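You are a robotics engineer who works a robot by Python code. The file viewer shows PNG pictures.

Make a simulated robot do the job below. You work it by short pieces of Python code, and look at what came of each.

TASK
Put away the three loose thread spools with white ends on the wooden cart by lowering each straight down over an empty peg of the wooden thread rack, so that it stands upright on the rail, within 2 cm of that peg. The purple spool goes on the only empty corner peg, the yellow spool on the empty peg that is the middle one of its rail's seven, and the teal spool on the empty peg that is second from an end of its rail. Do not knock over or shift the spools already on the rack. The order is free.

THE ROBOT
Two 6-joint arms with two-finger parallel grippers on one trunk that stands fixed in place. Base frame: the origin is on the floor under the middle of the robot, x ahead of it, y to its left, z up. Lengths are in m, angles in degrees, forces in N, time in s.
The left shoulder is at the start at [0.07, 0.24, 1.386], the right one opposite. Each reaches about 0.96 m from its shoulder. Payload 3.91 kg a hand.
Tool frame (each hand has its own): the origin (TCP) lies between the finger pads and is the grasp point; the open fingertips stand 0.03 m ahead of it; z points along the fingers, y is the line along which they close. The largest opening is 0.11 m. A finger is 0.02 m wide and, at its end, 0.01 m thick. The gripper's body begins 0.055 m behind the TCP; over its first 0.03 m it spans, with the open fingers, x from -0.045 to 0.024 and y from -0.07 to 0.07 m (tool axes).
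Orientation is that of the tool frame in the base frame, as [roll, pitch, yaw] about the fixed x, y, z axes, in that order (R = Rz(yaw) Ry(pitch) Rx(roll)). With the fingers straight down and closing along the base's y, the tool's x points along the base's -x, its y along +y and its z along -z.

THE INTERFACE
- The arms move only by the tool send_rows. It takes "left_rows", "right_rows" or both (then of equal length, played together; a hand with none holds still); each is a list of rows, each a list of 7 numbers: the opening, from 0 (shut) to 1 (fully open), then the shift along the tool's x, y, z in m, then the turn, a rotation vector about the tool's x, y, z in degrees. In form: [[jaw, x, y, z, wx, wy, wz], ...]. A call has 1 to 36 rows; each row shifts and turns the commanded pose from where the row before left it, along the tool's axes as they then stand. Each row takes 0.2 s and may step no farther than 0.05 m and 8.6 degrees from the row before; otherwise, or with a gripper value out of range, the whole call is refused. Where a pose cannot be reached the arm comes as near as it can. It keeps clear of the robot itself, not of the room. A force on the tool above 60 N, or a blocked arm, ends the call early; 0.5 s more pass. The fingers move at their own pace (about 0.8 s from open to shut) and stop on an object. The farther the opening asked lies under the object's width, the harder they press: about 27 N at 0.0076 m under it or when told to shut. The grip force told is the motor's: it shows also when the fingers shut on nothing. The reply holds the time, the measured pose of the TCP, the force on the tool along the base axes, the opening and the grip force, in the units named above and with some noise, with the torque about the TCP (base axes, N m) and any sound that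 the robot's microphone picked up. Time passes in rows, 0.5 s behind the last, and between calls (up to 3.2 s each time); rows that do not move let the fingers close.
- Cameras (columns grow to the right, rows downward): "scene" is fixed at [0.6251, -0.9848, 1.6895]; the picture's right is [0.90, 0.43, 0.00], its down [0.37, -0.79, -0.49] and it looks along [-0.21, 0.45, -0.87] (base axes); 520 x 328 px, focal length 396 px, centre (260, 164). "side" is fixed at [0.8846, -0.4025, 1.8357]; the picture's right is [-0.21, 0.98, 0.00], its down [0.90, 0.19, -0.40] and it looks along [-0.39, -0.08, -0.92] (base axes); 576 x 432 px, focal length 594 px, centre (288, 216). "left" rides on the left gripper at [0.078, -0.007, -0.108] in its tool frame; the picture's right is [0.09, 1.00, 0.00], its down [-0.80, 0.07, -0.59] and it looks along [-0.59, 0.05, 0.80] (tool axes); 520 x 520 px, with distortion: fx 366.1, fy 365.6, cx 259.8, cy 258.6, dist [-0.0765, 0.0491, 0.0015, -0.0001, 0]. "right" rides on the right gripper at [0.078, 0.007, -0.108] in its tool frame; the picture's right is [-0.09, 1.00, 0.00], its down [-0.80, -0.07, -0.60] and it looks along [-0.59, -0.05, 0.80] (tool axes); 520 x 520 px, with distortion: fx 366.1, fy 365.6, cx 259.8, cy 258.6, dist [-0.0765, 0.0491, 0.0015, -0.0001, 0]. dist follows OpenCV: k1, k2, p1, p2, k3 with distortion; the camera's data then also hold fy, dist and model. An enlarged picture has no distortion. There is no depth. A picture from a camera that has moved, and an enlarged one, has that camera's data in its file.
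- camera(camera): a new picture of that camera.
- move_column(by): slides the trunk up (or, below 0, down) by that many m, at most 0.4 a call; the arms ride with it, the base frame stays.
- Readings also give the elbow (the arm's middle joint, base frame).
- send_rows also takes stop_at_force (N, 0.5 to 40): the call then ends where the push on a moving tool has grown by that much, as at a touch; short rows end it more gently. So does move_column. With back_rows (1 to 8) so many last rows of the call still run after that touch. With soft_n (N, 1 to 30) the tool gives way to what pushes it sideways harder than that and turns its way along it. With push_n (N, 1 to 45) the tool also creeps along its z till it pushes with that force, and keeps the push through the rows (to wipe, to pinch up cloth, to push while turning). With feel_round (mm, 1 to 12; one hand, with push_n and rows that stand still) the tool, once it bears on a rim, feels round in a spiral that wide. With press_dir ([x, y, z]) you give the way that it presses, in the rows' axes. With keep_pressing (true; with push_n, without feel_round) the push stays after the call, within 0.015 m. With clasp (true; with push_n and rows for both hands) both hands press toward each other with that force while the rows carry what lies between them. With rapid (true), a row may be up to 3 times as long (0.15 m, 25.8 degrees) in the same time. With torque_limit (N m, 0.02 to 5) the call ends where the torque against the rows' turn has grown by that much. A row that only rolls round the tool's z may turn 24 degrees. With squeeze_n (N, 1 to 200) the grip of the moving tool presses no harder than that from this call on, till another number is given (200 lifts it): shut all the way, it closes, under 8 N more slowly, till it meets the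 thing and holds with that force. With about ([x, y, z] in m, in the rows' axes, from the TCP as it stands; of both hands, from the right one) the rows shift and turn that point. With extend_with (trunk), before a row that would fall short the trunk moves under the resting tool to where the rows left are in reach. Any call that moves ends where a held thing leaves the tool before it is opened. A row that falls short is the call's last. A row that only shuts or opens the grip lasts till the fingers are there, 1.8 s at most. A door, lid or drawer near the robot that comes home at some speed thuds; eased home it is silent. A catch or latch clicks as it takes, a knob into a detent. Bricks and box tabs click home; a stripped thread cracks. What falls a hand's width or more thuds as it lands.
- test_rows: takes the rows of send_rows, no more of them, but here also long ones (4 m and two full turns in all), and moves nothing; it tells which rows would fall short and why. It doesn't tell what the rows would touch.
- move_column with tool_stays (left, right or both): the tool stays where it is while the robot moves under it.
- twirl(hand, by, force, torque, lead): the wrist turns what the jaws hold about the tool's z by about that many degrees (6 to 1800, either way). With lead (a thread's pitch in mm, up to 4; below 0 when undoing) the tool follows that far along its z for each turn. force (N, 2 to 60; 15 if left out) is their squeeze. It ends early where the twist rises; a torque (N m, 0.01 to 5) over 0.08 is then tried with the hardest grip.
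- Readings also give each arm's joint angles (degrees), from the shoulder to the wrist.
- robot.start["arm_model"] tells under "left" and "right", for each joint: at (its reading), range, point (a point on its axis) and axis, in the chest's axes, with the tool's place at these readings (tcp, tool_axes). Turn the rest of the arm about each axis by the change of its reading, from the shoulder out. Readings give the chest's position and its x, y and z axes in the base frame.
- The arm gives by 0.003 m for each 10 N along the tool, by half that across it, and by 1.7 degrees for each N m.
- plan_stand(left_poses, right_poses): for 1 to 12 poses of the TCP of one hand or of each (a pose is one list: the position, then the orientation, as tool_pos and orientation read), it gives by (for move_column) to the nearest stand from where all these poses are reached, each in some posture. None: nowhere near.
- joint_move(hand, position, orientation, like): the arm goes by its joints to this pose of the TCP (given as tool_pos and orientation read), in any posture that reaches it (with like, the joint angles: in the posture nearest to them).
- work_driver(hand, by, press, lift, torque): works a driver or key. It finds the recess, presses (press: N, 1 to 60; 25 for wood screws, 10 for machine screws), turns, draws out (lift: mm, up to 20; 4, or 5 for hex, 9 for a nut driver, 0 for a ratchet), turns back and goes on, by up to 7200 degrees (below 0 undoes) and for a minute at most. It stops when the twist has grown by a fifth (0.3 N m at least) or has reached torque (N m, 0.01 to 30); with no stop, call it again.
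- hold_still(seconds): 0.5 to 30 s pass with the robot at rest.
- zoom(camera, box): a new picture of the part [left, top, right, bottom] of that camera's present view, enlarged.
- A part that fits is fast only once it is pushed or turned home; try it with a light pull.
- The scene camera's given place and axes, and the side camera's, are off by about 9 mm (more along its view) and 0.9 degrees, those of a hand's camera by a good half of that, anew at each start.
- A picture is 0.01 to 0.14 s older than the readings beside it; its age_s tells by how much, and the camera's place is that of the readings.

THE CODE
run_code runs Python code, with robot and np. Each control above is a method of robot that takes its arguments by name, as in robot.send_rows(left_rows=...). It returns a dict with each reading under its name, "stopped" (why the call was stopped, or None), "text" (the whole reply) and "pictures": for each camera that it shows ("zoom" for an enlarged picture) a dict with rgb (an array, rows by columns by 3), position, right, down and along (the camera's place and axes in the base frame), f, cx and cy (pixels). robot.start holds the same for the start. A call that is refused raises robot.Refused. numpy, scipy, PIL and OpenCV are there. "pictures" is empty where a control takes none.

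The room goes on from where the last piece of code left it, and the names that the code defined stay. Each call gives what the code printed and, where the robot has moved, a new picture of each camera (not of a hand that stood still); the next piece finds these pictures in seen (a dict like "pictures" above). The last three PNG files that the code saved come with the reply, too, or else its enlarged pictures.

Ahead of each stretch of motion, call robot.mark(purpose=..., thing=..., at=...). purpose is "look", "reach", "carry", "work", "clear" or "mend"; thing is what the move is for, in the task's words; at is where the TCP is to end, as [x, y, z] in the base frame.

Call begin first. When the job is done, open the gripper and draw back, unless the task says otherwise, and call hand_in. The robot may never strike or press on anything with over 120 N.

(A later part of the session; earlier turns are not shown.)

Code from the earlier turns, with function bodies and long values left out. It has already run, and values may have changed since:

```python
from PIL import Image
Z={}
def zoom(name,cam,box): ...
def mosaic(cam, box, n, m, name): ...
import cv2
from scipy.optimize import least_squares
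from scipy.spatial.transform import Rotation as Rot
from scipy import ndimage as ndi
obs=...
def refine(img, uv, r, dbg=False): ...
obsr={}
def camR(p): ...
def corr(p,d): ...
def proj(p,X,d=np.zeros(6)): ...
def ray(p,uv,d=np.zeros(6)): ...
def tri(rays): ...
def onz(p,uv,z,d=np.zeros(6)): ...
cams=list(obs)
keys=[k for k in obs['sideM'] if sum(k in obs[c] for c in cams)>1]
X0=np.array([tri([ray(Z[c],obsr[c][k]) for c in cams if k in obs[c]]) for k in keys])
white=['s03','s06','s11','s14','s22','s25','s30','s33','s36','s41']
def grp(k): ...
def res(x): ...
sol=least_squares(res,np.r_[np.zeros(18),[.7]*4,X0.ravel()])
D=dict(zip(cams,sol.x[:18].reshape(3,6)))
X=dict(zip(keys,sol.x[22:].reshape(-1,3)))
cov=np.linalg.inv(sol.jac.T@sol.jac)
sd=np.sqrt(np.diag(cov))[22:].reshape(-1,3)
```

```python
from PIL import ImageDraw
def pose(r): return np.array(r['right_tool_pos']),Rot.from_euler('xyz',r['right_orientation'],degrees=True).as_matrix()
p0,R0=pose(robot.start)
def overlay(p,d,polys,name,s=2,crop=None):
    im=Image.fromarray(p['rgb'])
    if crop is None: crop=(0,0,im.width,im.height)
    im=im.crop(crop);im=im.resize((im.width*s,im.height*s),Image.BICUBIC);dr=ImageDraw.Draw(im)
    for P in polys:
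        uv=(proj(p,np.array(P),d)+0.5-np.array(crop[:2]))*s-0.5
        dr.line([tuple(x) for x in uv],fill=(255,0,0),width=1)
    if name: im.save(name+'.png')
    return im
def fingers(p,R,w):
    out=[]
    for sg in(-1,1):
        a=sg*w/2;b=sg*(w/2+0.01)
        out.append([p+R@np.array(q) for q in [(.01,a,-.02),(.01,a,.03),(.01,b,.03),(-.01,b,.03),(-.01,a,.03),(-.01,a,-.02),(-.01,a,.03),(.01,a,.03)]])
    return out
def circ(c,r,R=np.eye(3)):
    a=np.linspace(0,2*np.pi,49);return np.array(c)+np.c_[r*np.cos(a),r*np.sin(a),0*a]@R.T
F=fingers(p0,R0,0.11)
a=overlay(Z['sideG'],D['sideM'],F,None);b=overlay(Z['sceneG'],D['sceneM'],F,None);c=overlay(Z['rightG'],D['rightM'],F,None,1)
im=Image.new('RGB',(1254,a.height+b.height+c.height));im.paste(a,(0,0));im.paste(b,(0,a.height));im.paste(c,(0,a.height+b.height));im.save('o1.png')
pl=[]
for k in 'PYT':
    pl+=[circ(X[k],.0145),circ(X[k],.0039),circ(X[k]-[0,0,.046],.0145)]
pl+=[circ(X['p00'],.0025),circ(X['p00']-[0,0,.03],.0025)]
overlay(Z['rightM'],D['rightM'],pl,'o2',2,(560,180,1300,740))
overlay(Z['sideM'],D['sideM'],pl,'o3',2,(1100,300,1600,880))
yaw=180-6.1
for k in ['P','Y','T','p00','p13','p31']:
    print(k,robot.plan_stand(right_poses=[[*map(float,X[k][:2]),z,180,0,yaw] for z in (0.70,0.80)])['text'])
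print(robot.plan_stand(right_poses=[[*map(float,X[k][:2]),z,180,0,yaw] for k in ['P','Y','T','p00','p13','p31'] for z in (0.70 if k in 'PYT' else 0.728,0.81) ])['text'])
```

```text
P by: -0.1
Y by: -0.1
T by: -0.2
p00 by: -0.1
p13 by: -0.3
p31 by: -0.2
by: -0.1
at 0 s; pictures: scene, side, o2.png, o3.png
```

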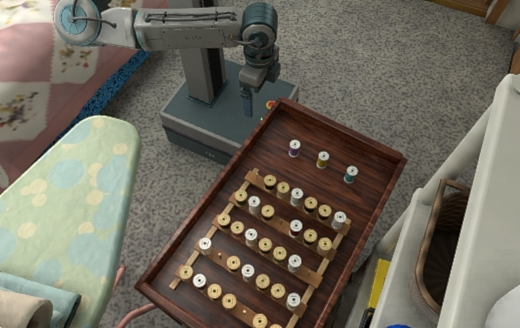

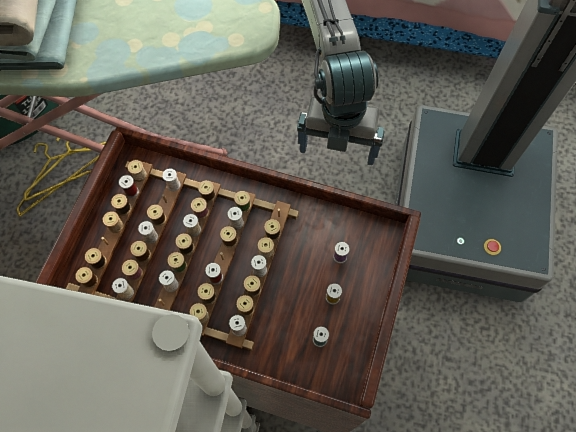

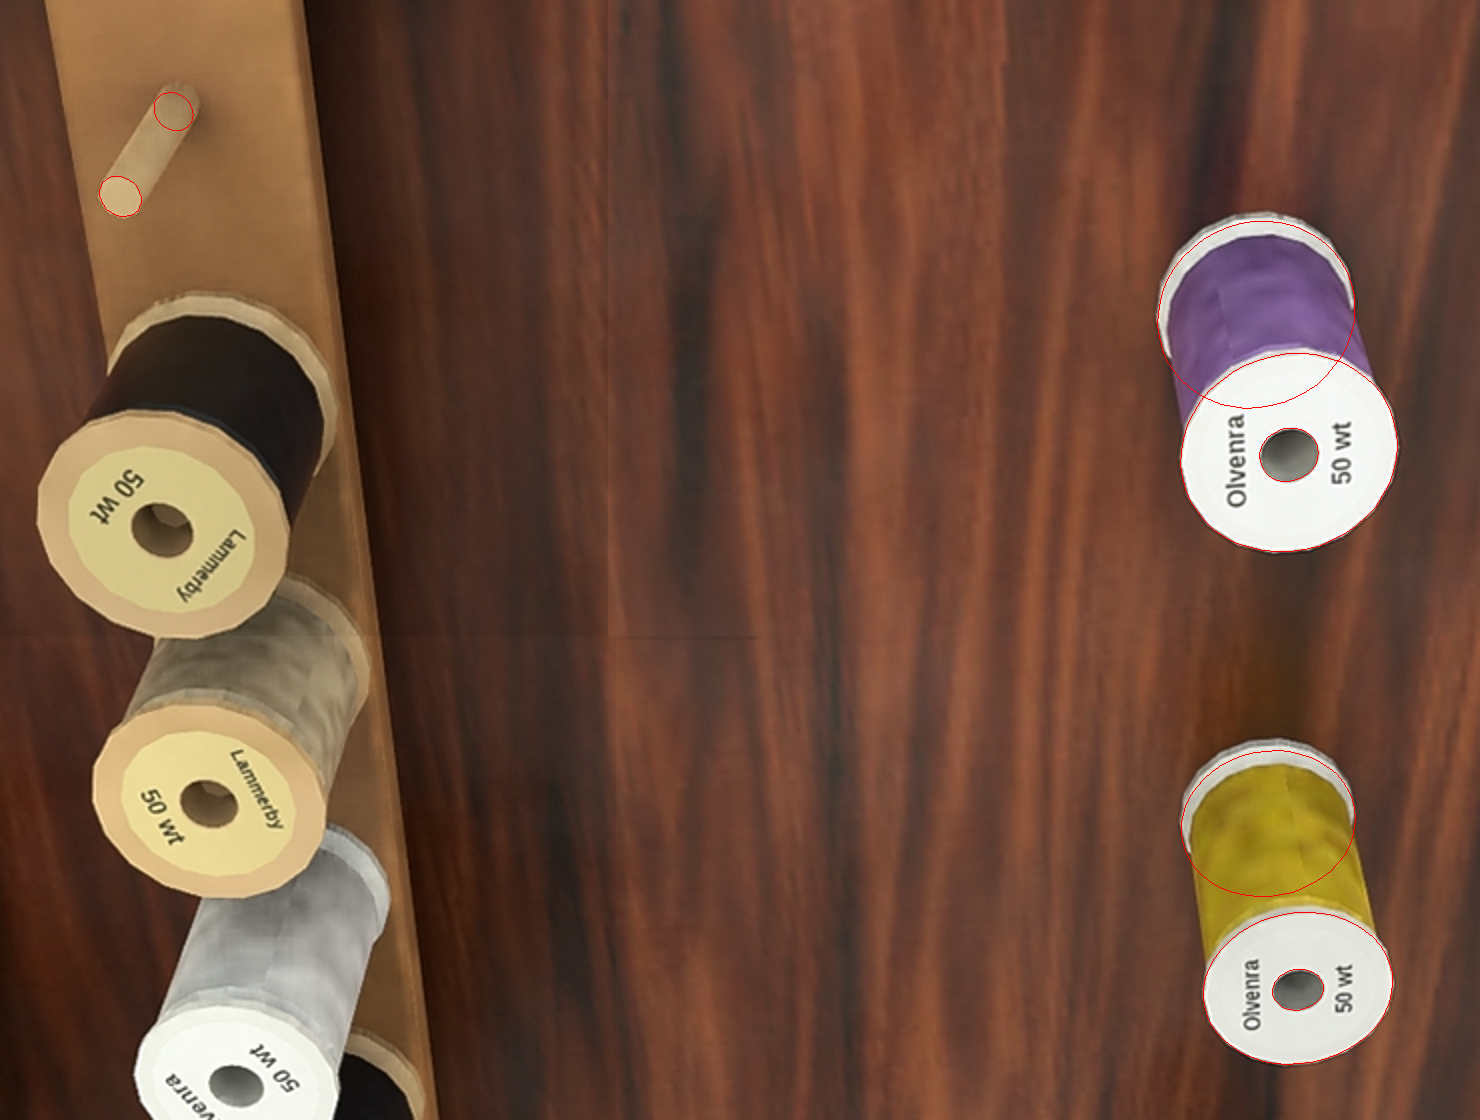

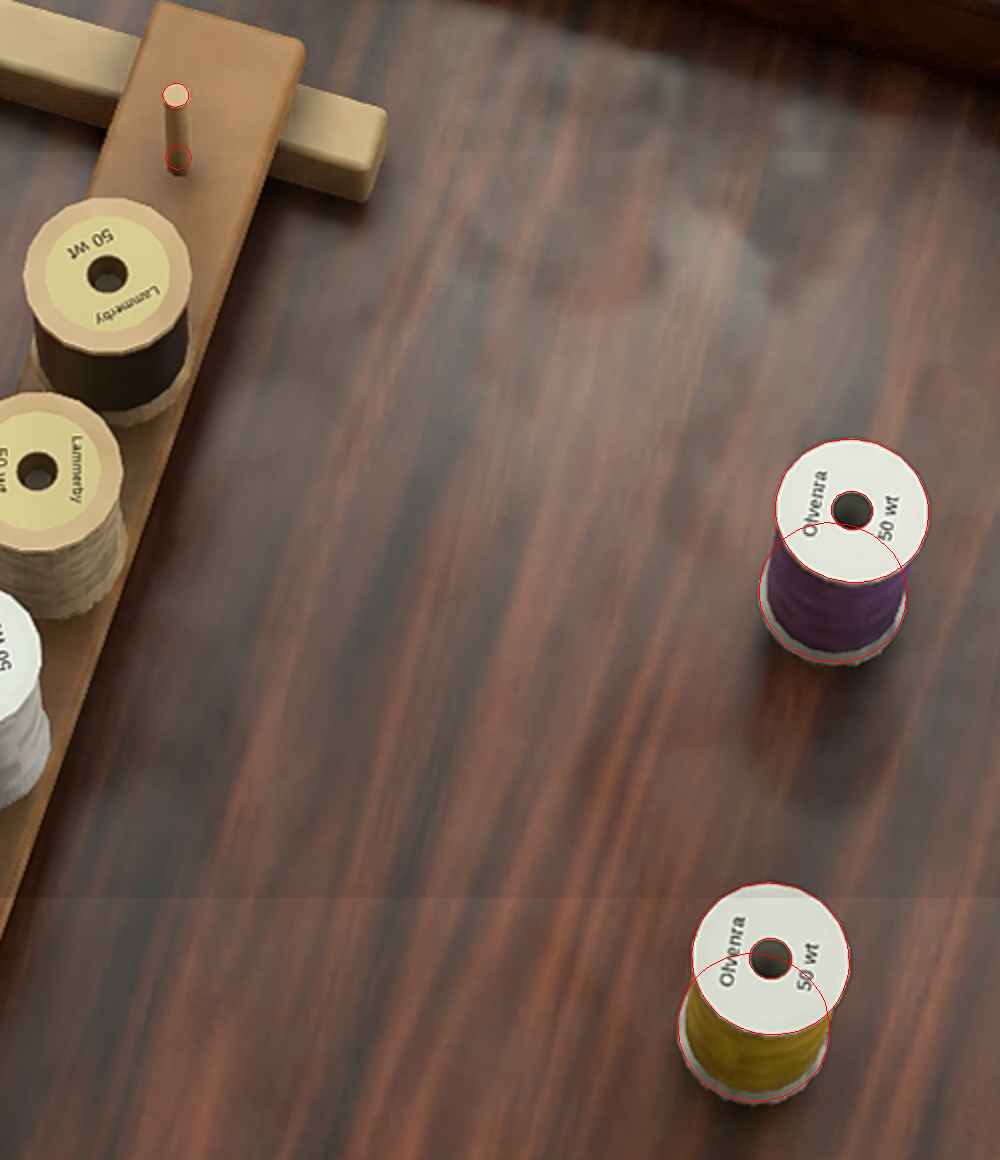

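View /workdir/runs/start0/o1.png

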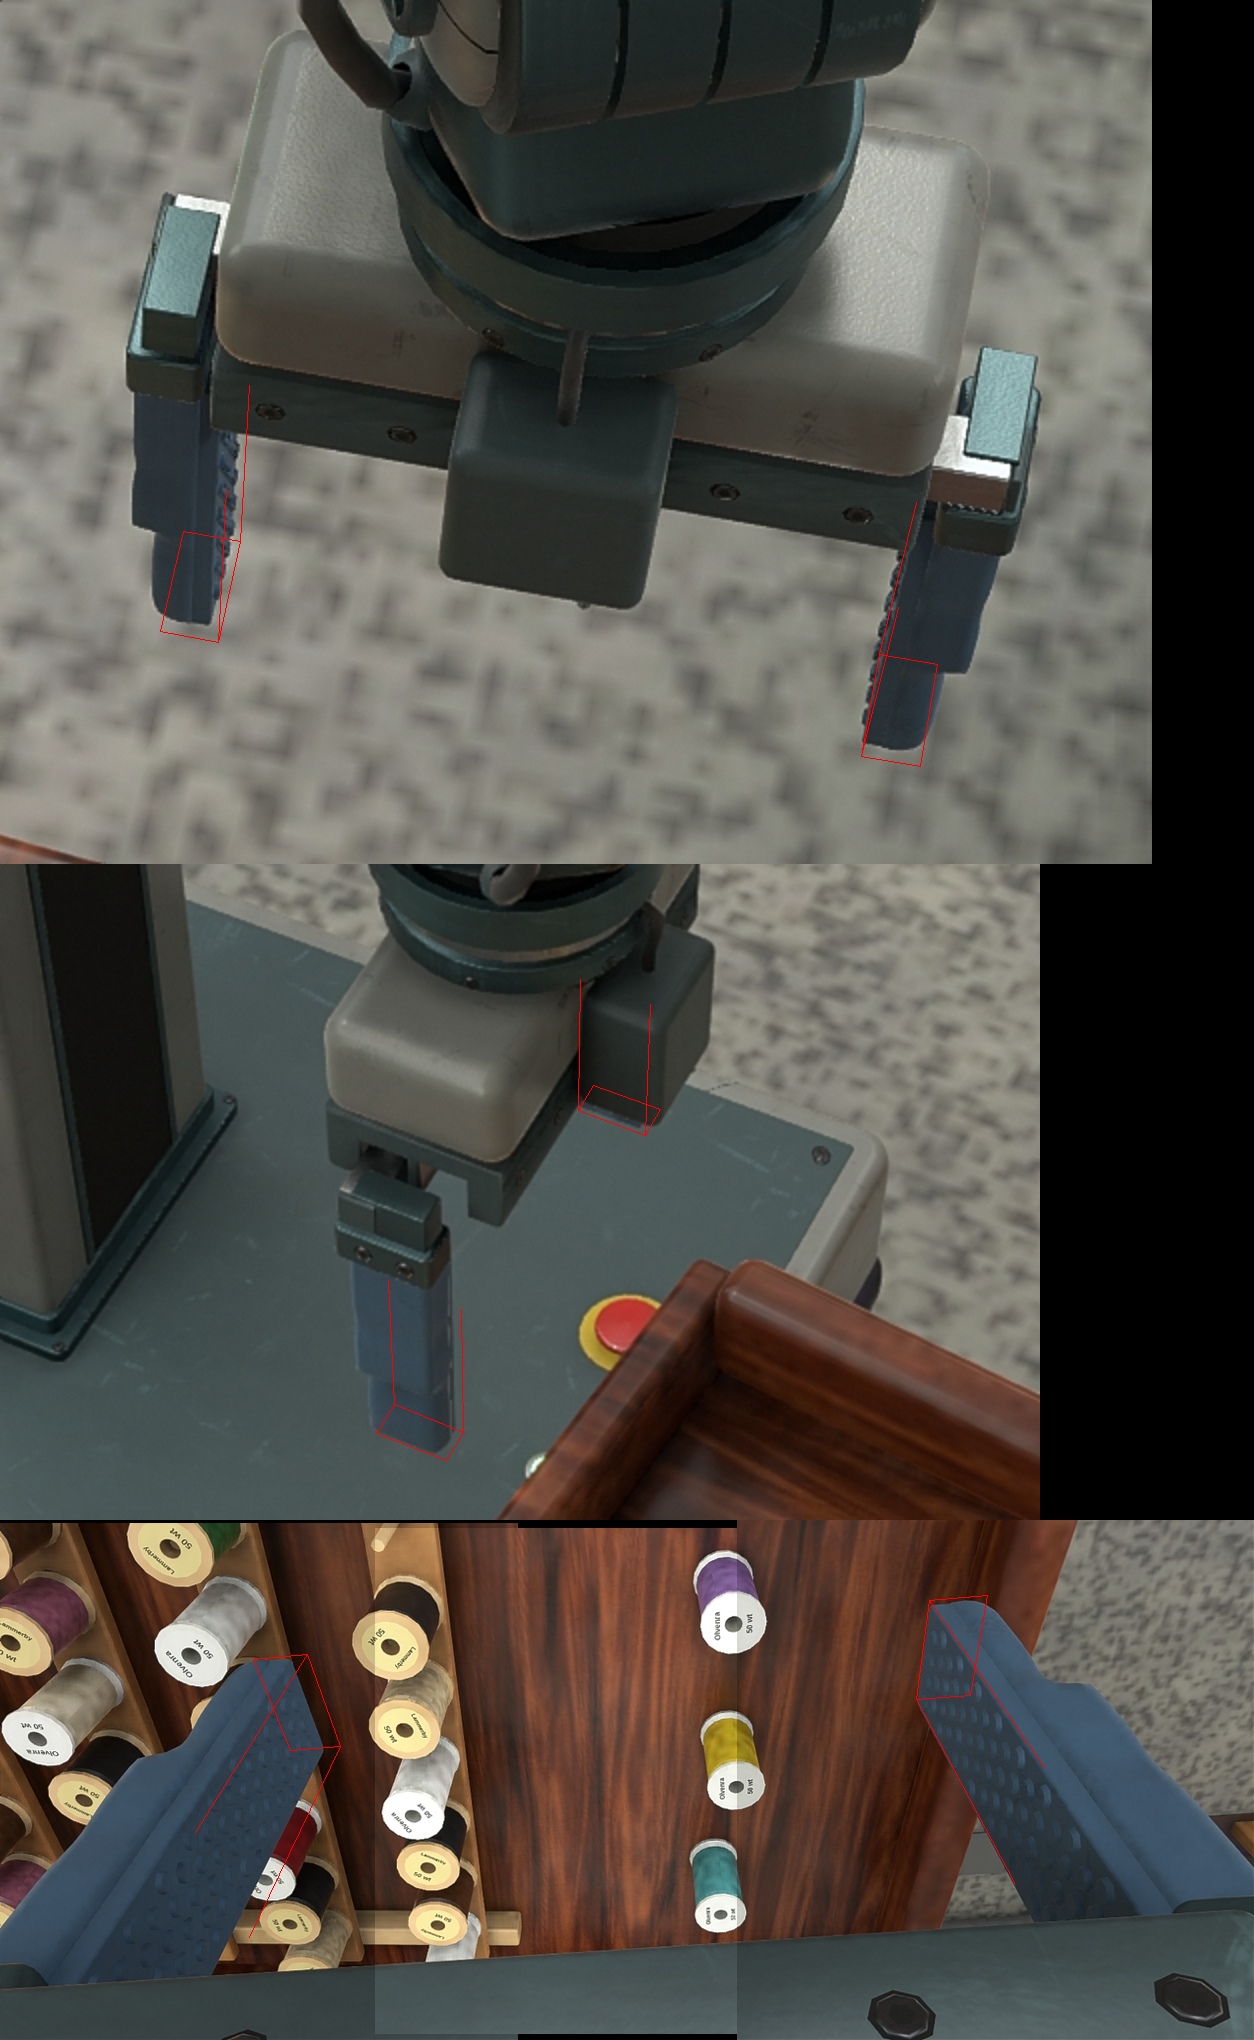

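```python
am=robot.start['arm_model']['right']
ch=np.array(robot.start['chest position']);CA=np.array(robot.start['chest axes']).T
def fk(q,dz):
    R=np.eye(3);t=np.zeros(3);pts=[]
    for i in range(7):
        a=np.array(am['axis'][i]);p=np.array(am['point'][i]);pts.append(R@p+t)
        if np.linalg.norm(a)<.5: continue
        Ri=Rot.from_rotvec(a/np.linalg.norm(a)*np.radians(q[i]-am['at'][i])).as_matrix()
        t=t+R@(p-Ri@p);R=R@Ri
    w=lambda v:CA@v+ch+[0,0,dz]
    return w(R@np.array(am['tcp'])+t),CA@R@np.array(am['tool_axes']).T,[w(p) for p in pts]
Rg=Rot.from_euler('xyz',[180,0,yaw],degrees=True).as_matrix()
def ik(p,R,dz):
    def f(x):
        q=np.insert(x,2,0);a,b,_=fk(q,dz);return np.r_[a-p,0.2*Rot.from_matrix(b.T@R).as_rotvec()]
    rg=np.delete(np.array(am['range']),2,0)
    s=least_squares(f,np.delete(am['at'],2),bounds=(rg[:,0],rg[:,1]));q=np.insert(s.x,2,0);return q,np.linalg.norm(s.fun),fk(q,dz)[2][3]
for dz in(-.1,-.15,-.2):
    print(dz)
    for k in ['P','Y','T','p00','p13','p31']:
        for z in (0.70 if k in 'PYT' else 0.728,0.81):
            q,e,el=ik(np.r_[X[k][:2],z],Rg,dz);print(' ',k,z,np.round(q),round(e,4),np.round(el,2))
zoom('sideB','side',[100,0,320,130]);zoom('sceneB','scene',[0,100,200,260]);
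```

```text
-0.1
  P 0.7 [ -0.  20.   0.  92.  20. -91.   7.] 0.0 [ 0.09 -0.38  0.9 ]
  P 0.81 [   1.   26.    0.  106.   27. -106.   13.] 0.0 [ 0.1  -0.42  0.92]
  Y 0.7 [ 13.  16.   0.  77.  16. -90.   2.] 0.0 [ 0.18 -0.35  0.91]
  Y 0.81 [  15.   20.    0.   92.   20. -106.    7.] 0.0 [ 0.19 -0.38  0.92]
  T 0.7 [ 28.  14.   0.  55.  12. -84.  -2.] 0.0 [ 0.28 -0.34  0.95]
  T 0.81 [  28.   17.    0.   72.   15. -101.    1.] 0.0 [ 0.27 -0.36  0.95]
  p00 0.728 [ -9.  43.   0.  91.  43. -82.   7.] 0.0 [ 0.04 -0.52  0.99]
  p00 0.81 [-12.  53.   0. 102.  52. -85.  15.] 0.0 [ 0.04 -0.57  1.04]
  p13 0.728 [ 16.  38.   0.  60.  37. -82. -12.] 0.0 [ 0.18 -0.49  0.98]
  p13 0.81 [ 14.  44.   0.  72.  43. -91.  -6.] 0.0 [ 0.16 -0.53  1.01]
  p31 0.728 [ 12.  51.   0.  44.  53. -73. -29.] 0.0 [ 0.14 -0.56  1.04]
  p31 0.81 [  4.  59.   0.  59.  61. -79. -21.] 0.0 [ 0.11 -0.59  1.08]
-0.15
  P 0.7 [ -0.  23.   0.  99.  23. -98.  10.] 0.0 [ 0.09 -0.4   0.86]
  P 0.81 [   4.   29.    0.  111.   31. -112.   17.] 0.0 [ 0.11 -0.44  0.88]
  Y 0.7 [ 13.  18.   0.  84.  18. -98.   4.] 0.0 [ 0.18 -0.36  0.86]
  Y 0.81 [  17.   22.    0.   97.   23. -113.    9.] 0.0 [ 0.2  -0.39  0.88]
  T 0.7 [ 27.  15.   0.  64.  13. -92.  -1.] 0.0 [ 0.27 -0.35  0.89]
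  T 0.81 [  30.   18.    0.   78.   16. -108.    2.] 0.0 [ 0.28 -0.36  0.91]
  p00 0.728 [-11.  49.   0.  98.  48. -84.  12.] 0.0 [ 0.04 -0.55  0.97]
  p00 0.81 [-13.  62.   0. 107.  59. -85.  21.] 0.0 [ 0.04 -0.6   1.04]
  p13 0.728 [ 15.  42.   0.  68.  40. -88.  -9.] 0.0 [ 0.17 -0.51  0.95]
  p13 0.81 [ 15.  48.   0.  77.  46. -96.  -3.] 0.0 [ 0.16 -0.54  0.98]
  p31 0.728 [  7.  56.   0.  54.  58. -77. -24.] 0.0 [ 0.12 -0.58  1.01]
  p31 0.81 [  1.  65.   0.  65.  67. -81. -17.] 0.0 [ 0.09 -0.61  1.07]
-0.2
  P 0.7 [   1.   25.    0.  105.   26. -105.   13.] 0.0 [ 0.1  -0.41  0.82]
  P 0.81 [   5.   34.    0.  116.   39. -115.   22.] 0.0076 [ 0.12 -0.47  0.85]
  Y 0.7 [  14.   20.    0.   90.   20. -105.    6.] 0.0 [ 0.18 -0.38  0.82]
  Y 0.81 [  18.   25.    0.  102.   28. -115.   12.] 0.0137 [ 0.2  -0.41  0.84]
  T 0.7 [  28.   16.    0.   71.   15. -100.    1.] 0.0 [ 0.27 -0.35  0.85]
  T 0.81 [  32.   19.    0.   82.   17. -115.    3.] 0.0 [ 0.29 -0.37  0.87]
  p00 0.728 [-12.  56.   0. 104.  54. -85.  17.] 0.0 [ 0.04 -0.58  0.96]
  p00 0.81 [-16.  73.   0. 111.  68. -81.  26.] 0.0 [ 0.06 -0.63  1.06]
  p13 0.728 [ 14.  46.   0.  74.  44. -93.  -5.] 0.0 [ 0.16 -0.53  0.91]
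  p13 0.81 [  16.   52.    0.   82.   50. -100.   -1.] 0.0 [ 0.16 -0.56  0.95]
  p31 0.728 [  3.  62.   0.  61.  63. -79. -19.] 0.0 [ 0.1  -0.6   0.99]
  p31 0.81 [ -3.  72.   0.  70.  75. -81. -14.] 0.0 [ 0.08 -0.63  1.06]
sideB {'position': array([ 0.8846, -0.4025,  1.8357]), 'right': array([-0.206 ,  0.9786,  0.    ]), 'down': array([ 0.8959,  0.1886, -0.4023]), 'along': array([-0.3937, -0.0829, -0.9155]), 'f': 1553.8, 'cx': 492.2, 'cy': 565.5, 'age_s': 0.051, 'rgb': (432, 576, 3)}
sceneB {'position': array([ 0.6251, -0.9848,  1.6895]), 'right': array([0.9032, 0.4292, 0.    ]), 'down': array([ 0.3731, -0.7851, -0.4944]), 'along': array([-0.2122,  0.4465, -0.8692]), 'f': 811.1, 'cx': 533.0, 'cy': 131.2, 'age_s': 0.045, 'rgb': (328, 520, 3)}
at 0 s; pictures: sideB.png, sceneB.png
```

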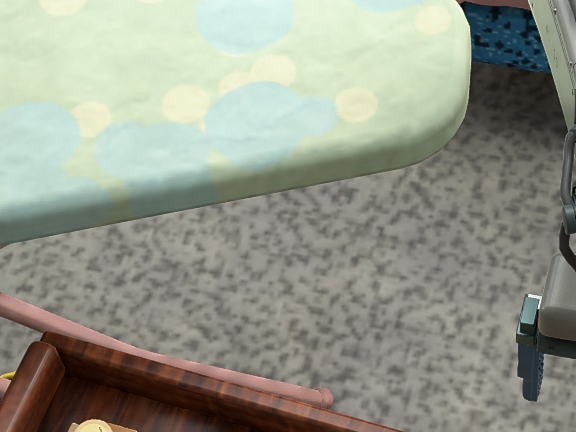

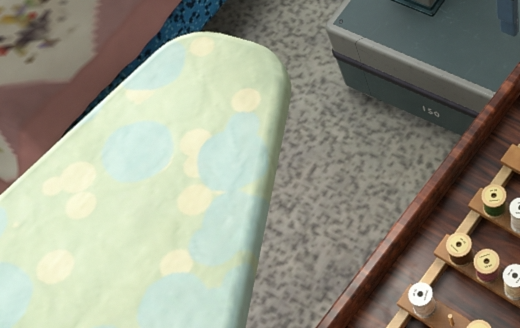

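```python
for a,b in [((356,104),(246,100)),((435,19),(202,45)),((186,103),(193,199))]:
    B=tri([ray(Z['sideB'],a,D['sideM']),ray(Z['sceneB'],b,D['sceneM'])]);print(B)
for uv in [(200,32),(255,43),(282,66),(288,90),(245,320)]:print(onz(Z['sceneB'],uv,B[2],D['sceneM']))
def mkrows(pa,Ra,pts,Rb,jaw):
    # pts: list of positions; orientation goes evenly from Ra to Rb
    n=len(pts);rv=Rot.from_matrix(Ra.T@Rb).as_rotvec()/n
    rows=[];p=np.array(pa);R=Ra.copy()
    J=jaw if hasattr(jaw,'__len__') else [jaw]*n
    for q,j in zip(pts,J):
        rows.append([float(j),*map(float,R.T@(q-p)),*map(float,np.degrees(rv))]);p=np.array(q);R=R@Rot.from_rotvec(rv).as_matrix()
    return rows
def ease(n):
    s=np.arange(1,n+1)/n;return 0.5-0.5*np.cos(np.pi*s)
def line(a,b,n): return [np.array(a)+(np.array(b)-np.array(a))*s for s in ease(n)]
```

```text
[ 0.0969 -0.6752  0.8633]
[-0.0002 -0.6328  0.8629]
[ 0.1207 -0.8076  0.8618]
[-0.0155 -0.6173  0.8618]
[ 0.0566 -0.6011  0.8618]
[ 0.1067 -0.6152  0.8618]
[ 0.1332 -0.641   0.8618]
[ 0.2539 -0.8948  0.8618]
at 0 s; pictures: none, as the robot has not moved
```

```python
def show(r):
    print('t',r['t'],'stop',r['stopped'],'pos',r['right_tool_pos'],'ori',r['right_orientation'],'F',r['right_contact_force'],'T',r['right_ft_torque'],'w',r['right_gripper_width'],'gf',r['right_gripper_force'],'chest',r.get('chest position'))
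robot.mark(purpose='reach',thing='purple spool',at=[0.448,-0.3824,0.703])
r=robot.move_column(by=-0.10);show(r)
p,R=pose(r)
cp=np.r_[X['P'][:2],0.775];cR=Rg.copy()
rows=mkrows(p,R,line(p,cp,6),Rg,np.linspace(0.9,0.5,6))
r=robot.send_rows(right_rows=rows);show(r);print(r['pictures'].keys())
c=robot.camera(camera='right');print(c.keys());print(c['text'])
mosaic('right',[0,0,520,350],3,4,'h1');r1=r
```

```text
t 1.9 stop None pos [0.355, -0.4232, 0.8467] ori [180.0, 0.0, -180.0] F [0.2, -0.3, -0.5] T [0.01, 0.03, 0.02] w 0.1099 gf 0.1 chest [0.004, -0.0014, 1.2854]
t 4.3 stop None pos [0.4462, -0.3787, 0.7778] ori [179.7, 0.0, 173.9] F [-0.8, -1.0, 0.2] T [0.0, -0.03, -0.04] w 0.055 gf 0.1 chest [0.0045, -0.0005, 1.2848]
dict_keys([])
dict_keys(['stopped', 'text', 'taken', 'pictures'])
taken
h1 (1387, 1985, 3) 1354.35 991.6701227580122 1002.486545944328
at 4 s; pictures: scene, right, left, side, h1.png
```

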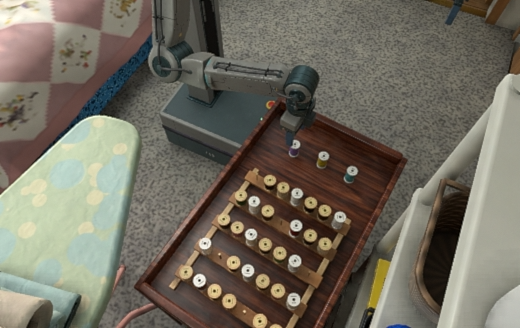

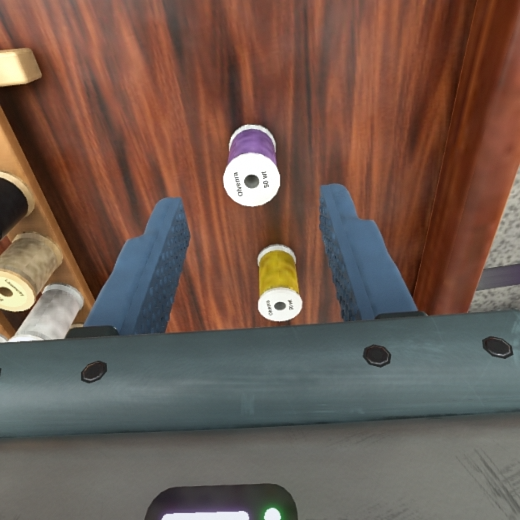

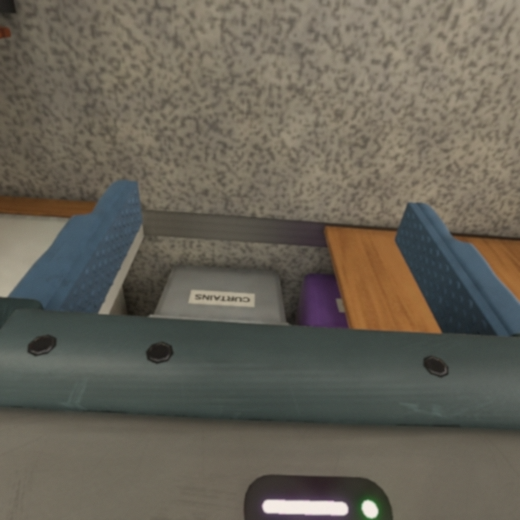

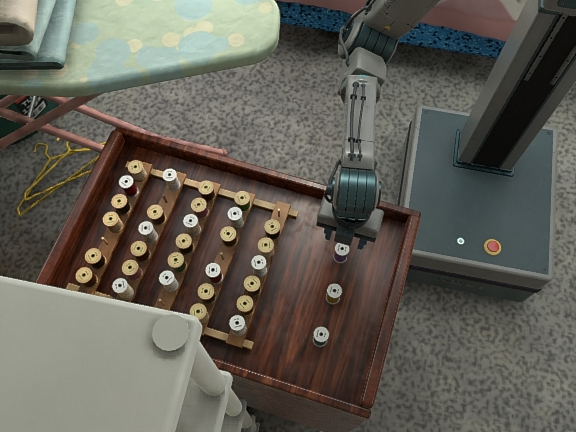

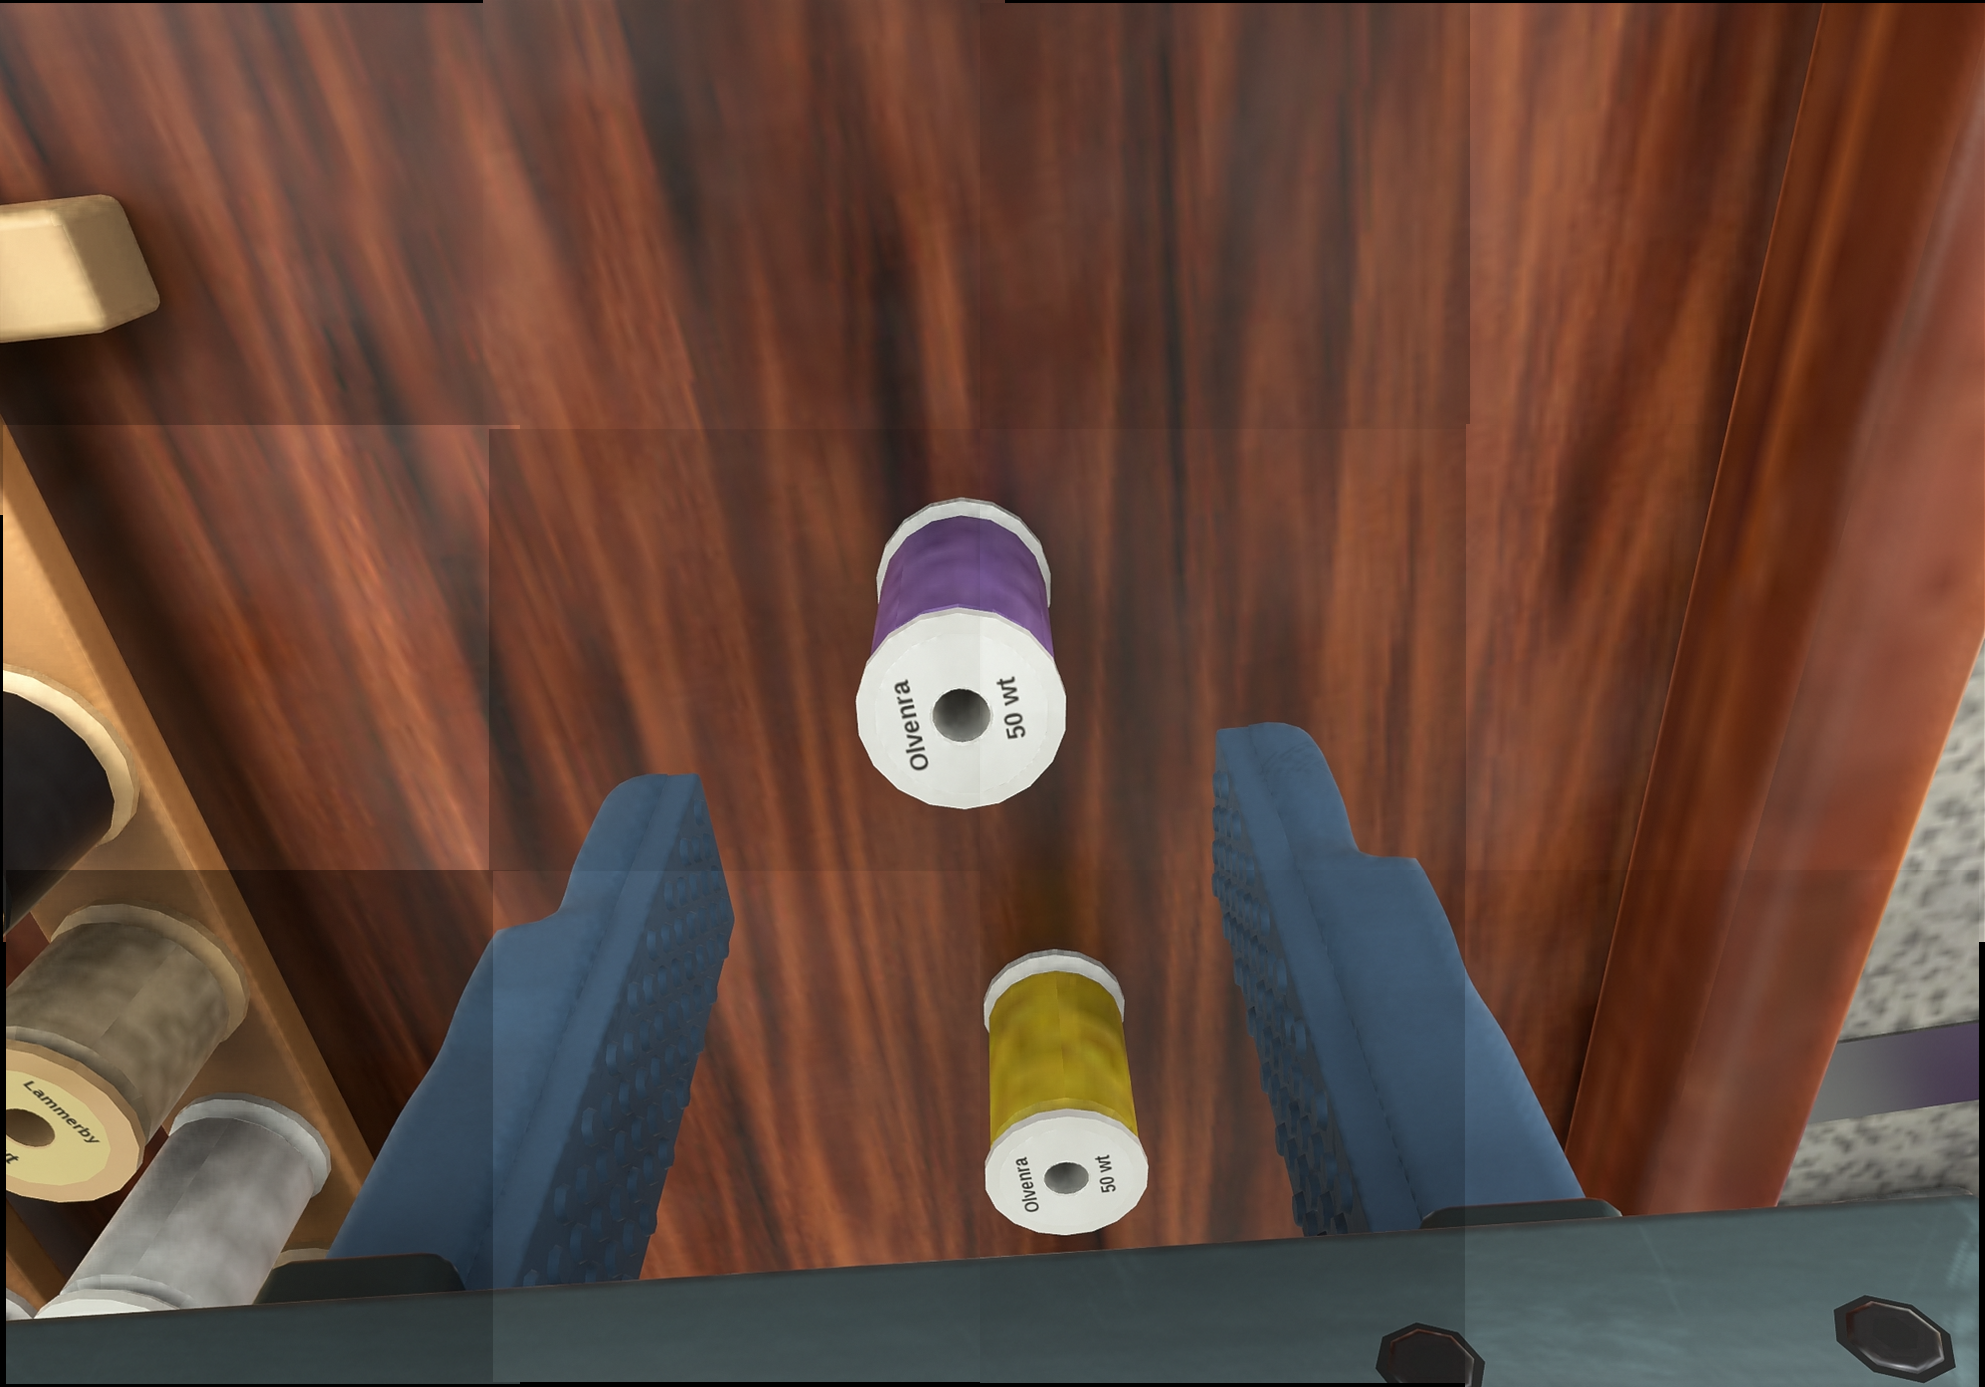

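```python
def hp(p):
    # tool pose from a hand picture's data
    Rc=camR(p);R=Rc@RC.T;return np.array(p['position'])-R@PC,R
RC=R0.T@camR(robot.start['pictures']['right']);PC=R0.T@(np.array(robot.start['pictures']['right']['position'])-p0)
print(PC,RC)
for p in (Z['rightM'],Z['h1'],seen['right'],robot.camera(camera='right')['pictures']['right']):
    a,b=hp(p);print(a,Rot.from_matrix(b).as_euler('xyz',degrees=True))
def addobs(name,o,r):
    obsr[name]={}
    for k,uv in o.items():
        if k[0]=='p':obsr[name][k]=uv;continue
        q,ab=refine(Z[name]['rgb'],uv,r[k] if isinstance(r,dict) else r)
        print(name,k,uv,np.round(q,1),np.round(ab,1),'pred',proj(Z[name],X[k],D['rightM']))
        obsr[name][k]=q if np.hypot(q[0]-uv[0],q[1]-uv[1])<3 else uv
addobs('h1',{'P':(961,715),'Y':(1066,1177),'s02':(29,1127)},{'P':28,'Y':19,'s02':22})
```

```text
[ 0.0769  0.0074 -0.1069] [[-0.0904 -0.8013 -0.5914]
 [ 0.9959 -0.0736 -0.0524]
 [-0.0015 -0.5938  0.8046]]
[ 0.3552 -0.4233  0.948 ] [-180.    0. -180.]
[ 0.4447 -0.3797  0.777 ] [179.7436   0.0242 174.1342]
[ 0.4447 -0.3797  0.777 ] [179.7436   0.0242 174.1342]
[ 0.4447 -0.3797  0.777 ] [179.7436   0.0242 174.1342]
h1 P (961, 715) [960.9 715. ] [52.9 57.4] pred [962.3261 722.3168]
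h1 Y (1066, 1177) [1066.  1177.6] [31.5 44.5] pred [1066.5956 1184.8769]
h1 s02 (29, 1127) [  29.1 1128.4] [33.7 51.4] pred [  22.9752 1134.0706]
at 4 s; pictures: none, as the robot has not moved
```

```python
r=robot.hold_still(seconds=0.5);show(r)
p=robot.camera(camera='right')['pictures']['right'];a,b=hp(p);print(a,Rot.from_matrix(b).as_euler('xyz',degrees=True))
pp,RR=pose(r);print(RR.T@(p['position']-pp))
print(r['right_joint angles'],r1['right_joint angles'])
print(fk(r['right_joint angles'],r['chest position'][2]-ch[2])[0],fk(robot.start['right_joint angles'],0)[0])
```

```text
t 4.8 stop None pos [0.4462, -0.3788, 0.7777] ori [179.7, 0.0, 173.9] F [0.0, -0.3, 0.0] T [-0.01, 0.03, 0.01] w 0.055 gf 0.0 chest [0.0046, -0.0005, 1.2848]
[ 0.4448 -0.3798  0.7769] [179.7386  -0.0112 174.1183]
[ 0.0782  0.0061 -0.1061]
[-0.3, 23.9, 0.0, 103.7, 24.8, -102.0, 11.7] [-0.3, 23.9, 0.0, 103.7, 24.7, -102.0, 11.7]
[ 0.4436 -0.3773  0.7789] [ 0.3535 -0.4206  0.9494]
at 5 s; pictures: scene, side
```

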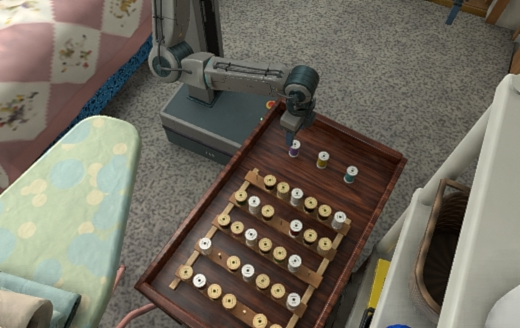

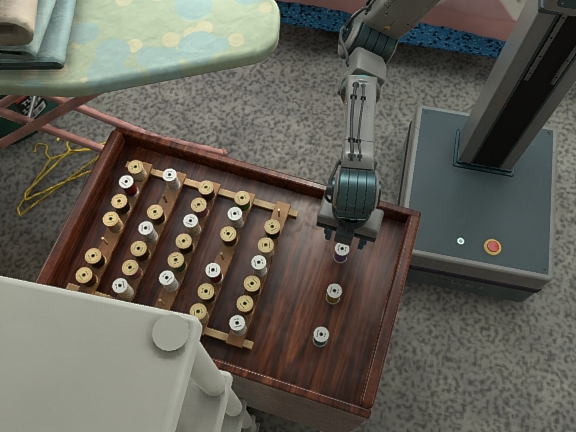

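```python
PC=np.array([0.078,0.007,-0.108])
fobs=[('rightG',0.11,{(1,-1):(291,140),(-1,-1):(323,231),(1,1):(931,86),(-1,1):(919,183)}),
      ('h1',0.055,{(1,-1):(698,774),(-1,-1):(734,918),(1,1):(1217,729)})]
def toolcam(p):
    q=dict(p);q.update(position=PC,right=RC[:,0],down=RC[:,1],along=RC[:,2]);return q
hand=['rightM','h1']
def viewcam(n,e):
    a,b=hp(Z[n]);a=a+e[:3];b=Rot.from_rotvec(e[3:]).as_matrix()@b
    q=dict(Z[n]);M=b@RC;q.update(position=a+b@PC,right=M[:,0],down=M[:,1],along=M[:,2]);return q,a,b
def gridxy(G,k):
    i,j=int(k[1]),int(k[2]);c,s=np.cos(G[2]),np.sin(G[2]);return G[:2]+j*G[3]*np.array([c,s])+i*G[4]*np.array([s,-c])
def BA():
    global D,X,E,G,FG,ZS,dh
    nh=len(hand)
    def un(x):
        return x[:18].reshape(3,6),x[18:22],x[22:27],x[27:30],x[30:36].reshape(3,2),x[36:].reshape(nh,6)
    def pts(zs,G,L):
        return {k:np.r_[L['PYT'.index(k)] if k in 'PYT' else gridxy(G,k),zs[grp(k)]] for k in list(obs['sideM'])}
    def res(x,v=False):
        Dd,zs,G,fg,L,E=un(x);XX=pts(zs,G,L);r=[]
        for i,s in enumerate((1,1,.55)):
            r+=list(Dd[i,:3]/(np.array([.005,.005,.008])*s))+list(Dd[i,3:]/(np.radians(.55)*s))
        for i,c in enumerate(['sideM','sceneM']+hand):
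            ks=list(obsr[c]);p=Z[c] if i<2 else viewcam(c,E[i-2])[0]
            e=proj(p,np.array([XX[k] for k in ks]),Dd[min(i,2)])-np.array([obsr[c][k] for k in ks])
            if v:print(c,'rms',round(float(np.sqrt((e**2).mean())),2),end='; ')
            r+=list(e.ravel()/(0.5 if i<2 else 0.9))
        r+=list((E[:,:3]/0.0008).ravel())+list((E[:,3:]/np.radians(.15)).ravel())
        r+=[fg[0]/.001,(fg[1]-.01)/.0005,(fg[2]-.03)/.0007]
        for n,w,o in fobs:
            for (sx,sy),uv in o.items():
                r+=list((proj(toolcam(Z[n]),[sx*fg[1],sy*(w/2+fg[0]),fg[2]],Dd[2])-uv)/1.5)
        return np.array(r)
    x0=np.r_[np.zeros(18),.7122,.7242,.7403,.7303,.3943,-.5247,np.radians(-6.1),.042,.08,0,.01,.03,np.array([X[k][:2] for k in 'PYT']).ravel(),np.zeros(6*nh)]
    s=least_squares(res,x0,x_scale=0.001,loss='soft_l1',f_scale=2);res(s.x,True)
    Dd,ZS,G,FG,L,Ee=un(s.x);X=pts(ZS,G,L);D=dict(zip(cams,Dd));dh=Dd[2];E=dict(zip(hand,Ee))
    print('\ncost',s.cost,'zs',ZS,'G',G,np.degrees(G[2]),'FG',FG,'L',L.ravel());print('dh',dh[:3],np.degrees(dh[3:]))
    for n in hand[-3:]:
        _,a,b=viewcam(n,E[n]);print(n,'E',E[n][:3],np.degrees(E[n][3:]),'tool',a,Rot.from_matrix(b).as_euler('xyz',degrees=True))
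BA()
_,a,b=viewcam('h1',E['h1']);print('spool in tool',b.T@(X['P']-a),'world diff',X['P']-a)
```

```text
sideM rms 0.16; sceneM rms 0.28; rightM rms 0.4; h1 rms 0.18; 
cost 24.405035973568665 zs [0.7065 0.7187 0.7348 0.7247] G [ 0.3966 -0.5238 -0.1056  0.0421  0.0802] -6.050819051092188 FG [0.0008 0.0096 0.0299] L [ 0.4504 -0.3807  0.5407 -0.3808  0.6309 -0.3909]
dh [ 0.0027 -0.0002  0.0047] [-0.3176  0.046   0.1332]
rightM E [-0.0002 -0.0002 -0.0004] [ 0.0119 -0.0553  0.019 ] tool [ 0.3561 -0.4231  0.9465] [ 179.9881    0.0553 -179.981 ]
h1 E [0.0001 0.0003 0.0004] [ 0.0455 -0.0214 -0.1115] tool [ 0.446  -0.3792  0.7763] [179.6962   0.0409 174.0227]
spool in tool [-0.0045 -0.0014  0.0698] world diff [ 0.0044 -0.0015 -0.0698]
at 5 s; pictures: none, as the robot has not moved
```

```python
last=r
def go(pts_rel,jaw,level=True,**kw):
    # pts_rel: world offsets from the present pose
    global last
    p,R=pose(last)
    rows=mkrows(np.zeros(3),R,[np.array(q,float) for q in pts_rel],Rg if level else R,jaw)
    last=robot.send_rows(right_rows=rows,**kw);show(last)
    print('  moved',pose(last)[0]-p,'asked',np.array(pts_rel[-1]))
    return last
robot.mark(purpose='reach',thing='purple spool',at=[0.4504,-0.3805,0.700])
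go(line([0,0,0],[0.0043,-0.0015,-0.078],5),0.5)
mosaic('right',[100,120,420,350],2,2,'h2');
```

```text
t 6.3 stop None pos [0.4517, -0.3832, 0.6994] ori [-179.8, 0.3, 173.9] F [-1.0, 1.1, 0.1] T [0.02, 0.0, 0.01] w 0.055 gf 0.1 chest [0.0046, -0.0004, 1.2848]
  moved [ 0.0055 -0.0044 -0.0783] asked [ 0.0043 -0.0015 -0.078 ]
h2 (876, 1018, 3) 1110.85 508.48767605633805 512.59970657277
at 6 s; pictures: scene, right, side, h2.png
```

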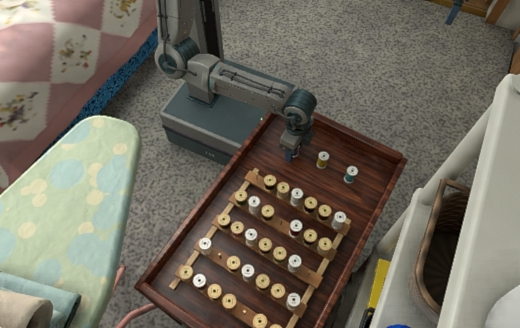

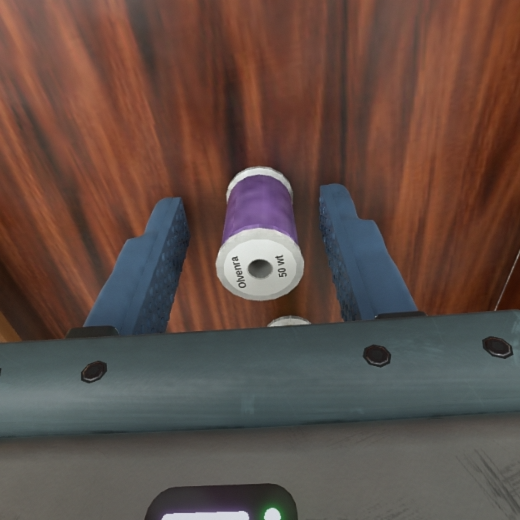

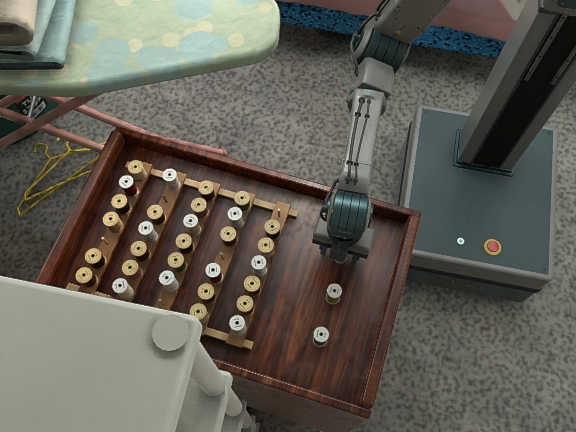

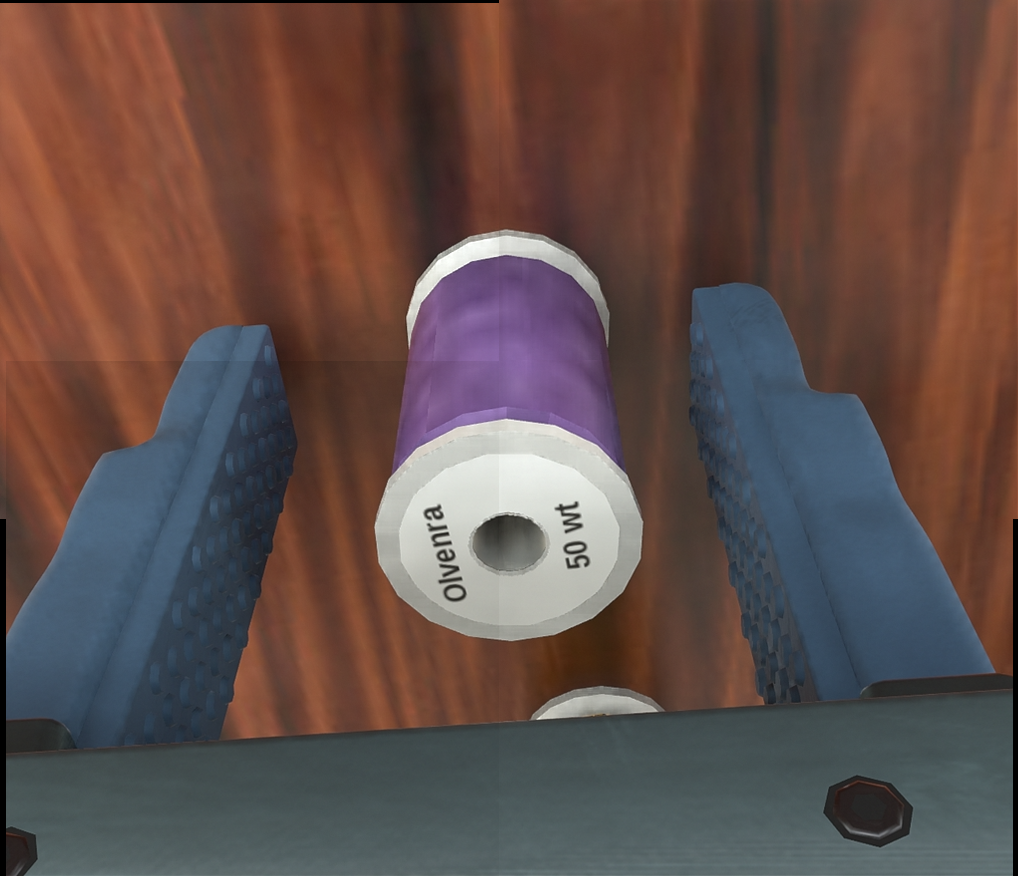

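```python
addobs('h2',{'P':(508,542)},35)
hand.append('h2');BA()
_,a,b=viewcam('h2',E['h2']);print('spool in tool',b.T@(X['P']-a),'world diff',X['P']-a, hp(Z['h2'])[0])
q=viewcam('h2',E['h2'])[0]
overlay(q,dh,[circ(X['P'],.0147),circ(X['P'],.004),circ(X['P']-[0,0,.05],.0147),circ(X['Y']-[0,0,.05],.0147)],'o1',3,(340,200,700,740));
```

```text
h2 P (508, 542) [509.1 543.1] [57.3 73.6] pred [508.6183 522.9301]
sideM rms 0.16; sceneM rms 0.28; rightM rms 0.38; h1 rms 0.24; h2 rms 0.1; 
cost 26.301811566568148 zs [0.7079 0.72   0.736  0.726 ] G [ 0.3969 -0.5234 -0.1059  0.042   0.08  ] -6.066803228456108 FG [0.0008 0.0096 0.0299] L [ 0.4505 -0.3808  0.5406 -0.3809  0.6306 -0.391 ]
dh [ 0.0028 -0.0004  0.0046] [-0.3832  0.0302  0.1353]
rightM E [ 0.0002 -0.0002 -0.0002] [ 0.0232 -0.0376  0.0215] tool [ 0.3565 -0.4231  0.9467] [ 179.9768    0.0376 -179.9785]
h1 E [0.0005 0.0002 0.0011] [ 0.0272 -0.045  -0.1257] tool [ 0.4464 -0.3793  0.777 ] [179.7119   0.0662 174.0085]
h2 E [-0.001   0.0001 -0.0007] [-0.0017 -0.0044  0.0015] tool [ 0.4504 -0.3839  0.699 ] [-179.8431    0.2375  174.1665]
spool in tool [ 0.0002  0.003  -0.0089] world diff [0.0001 0.0031 0.0089] [ 0.4514 -0.3839  0.6997]
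at 6 s; pictures: o1.png
```

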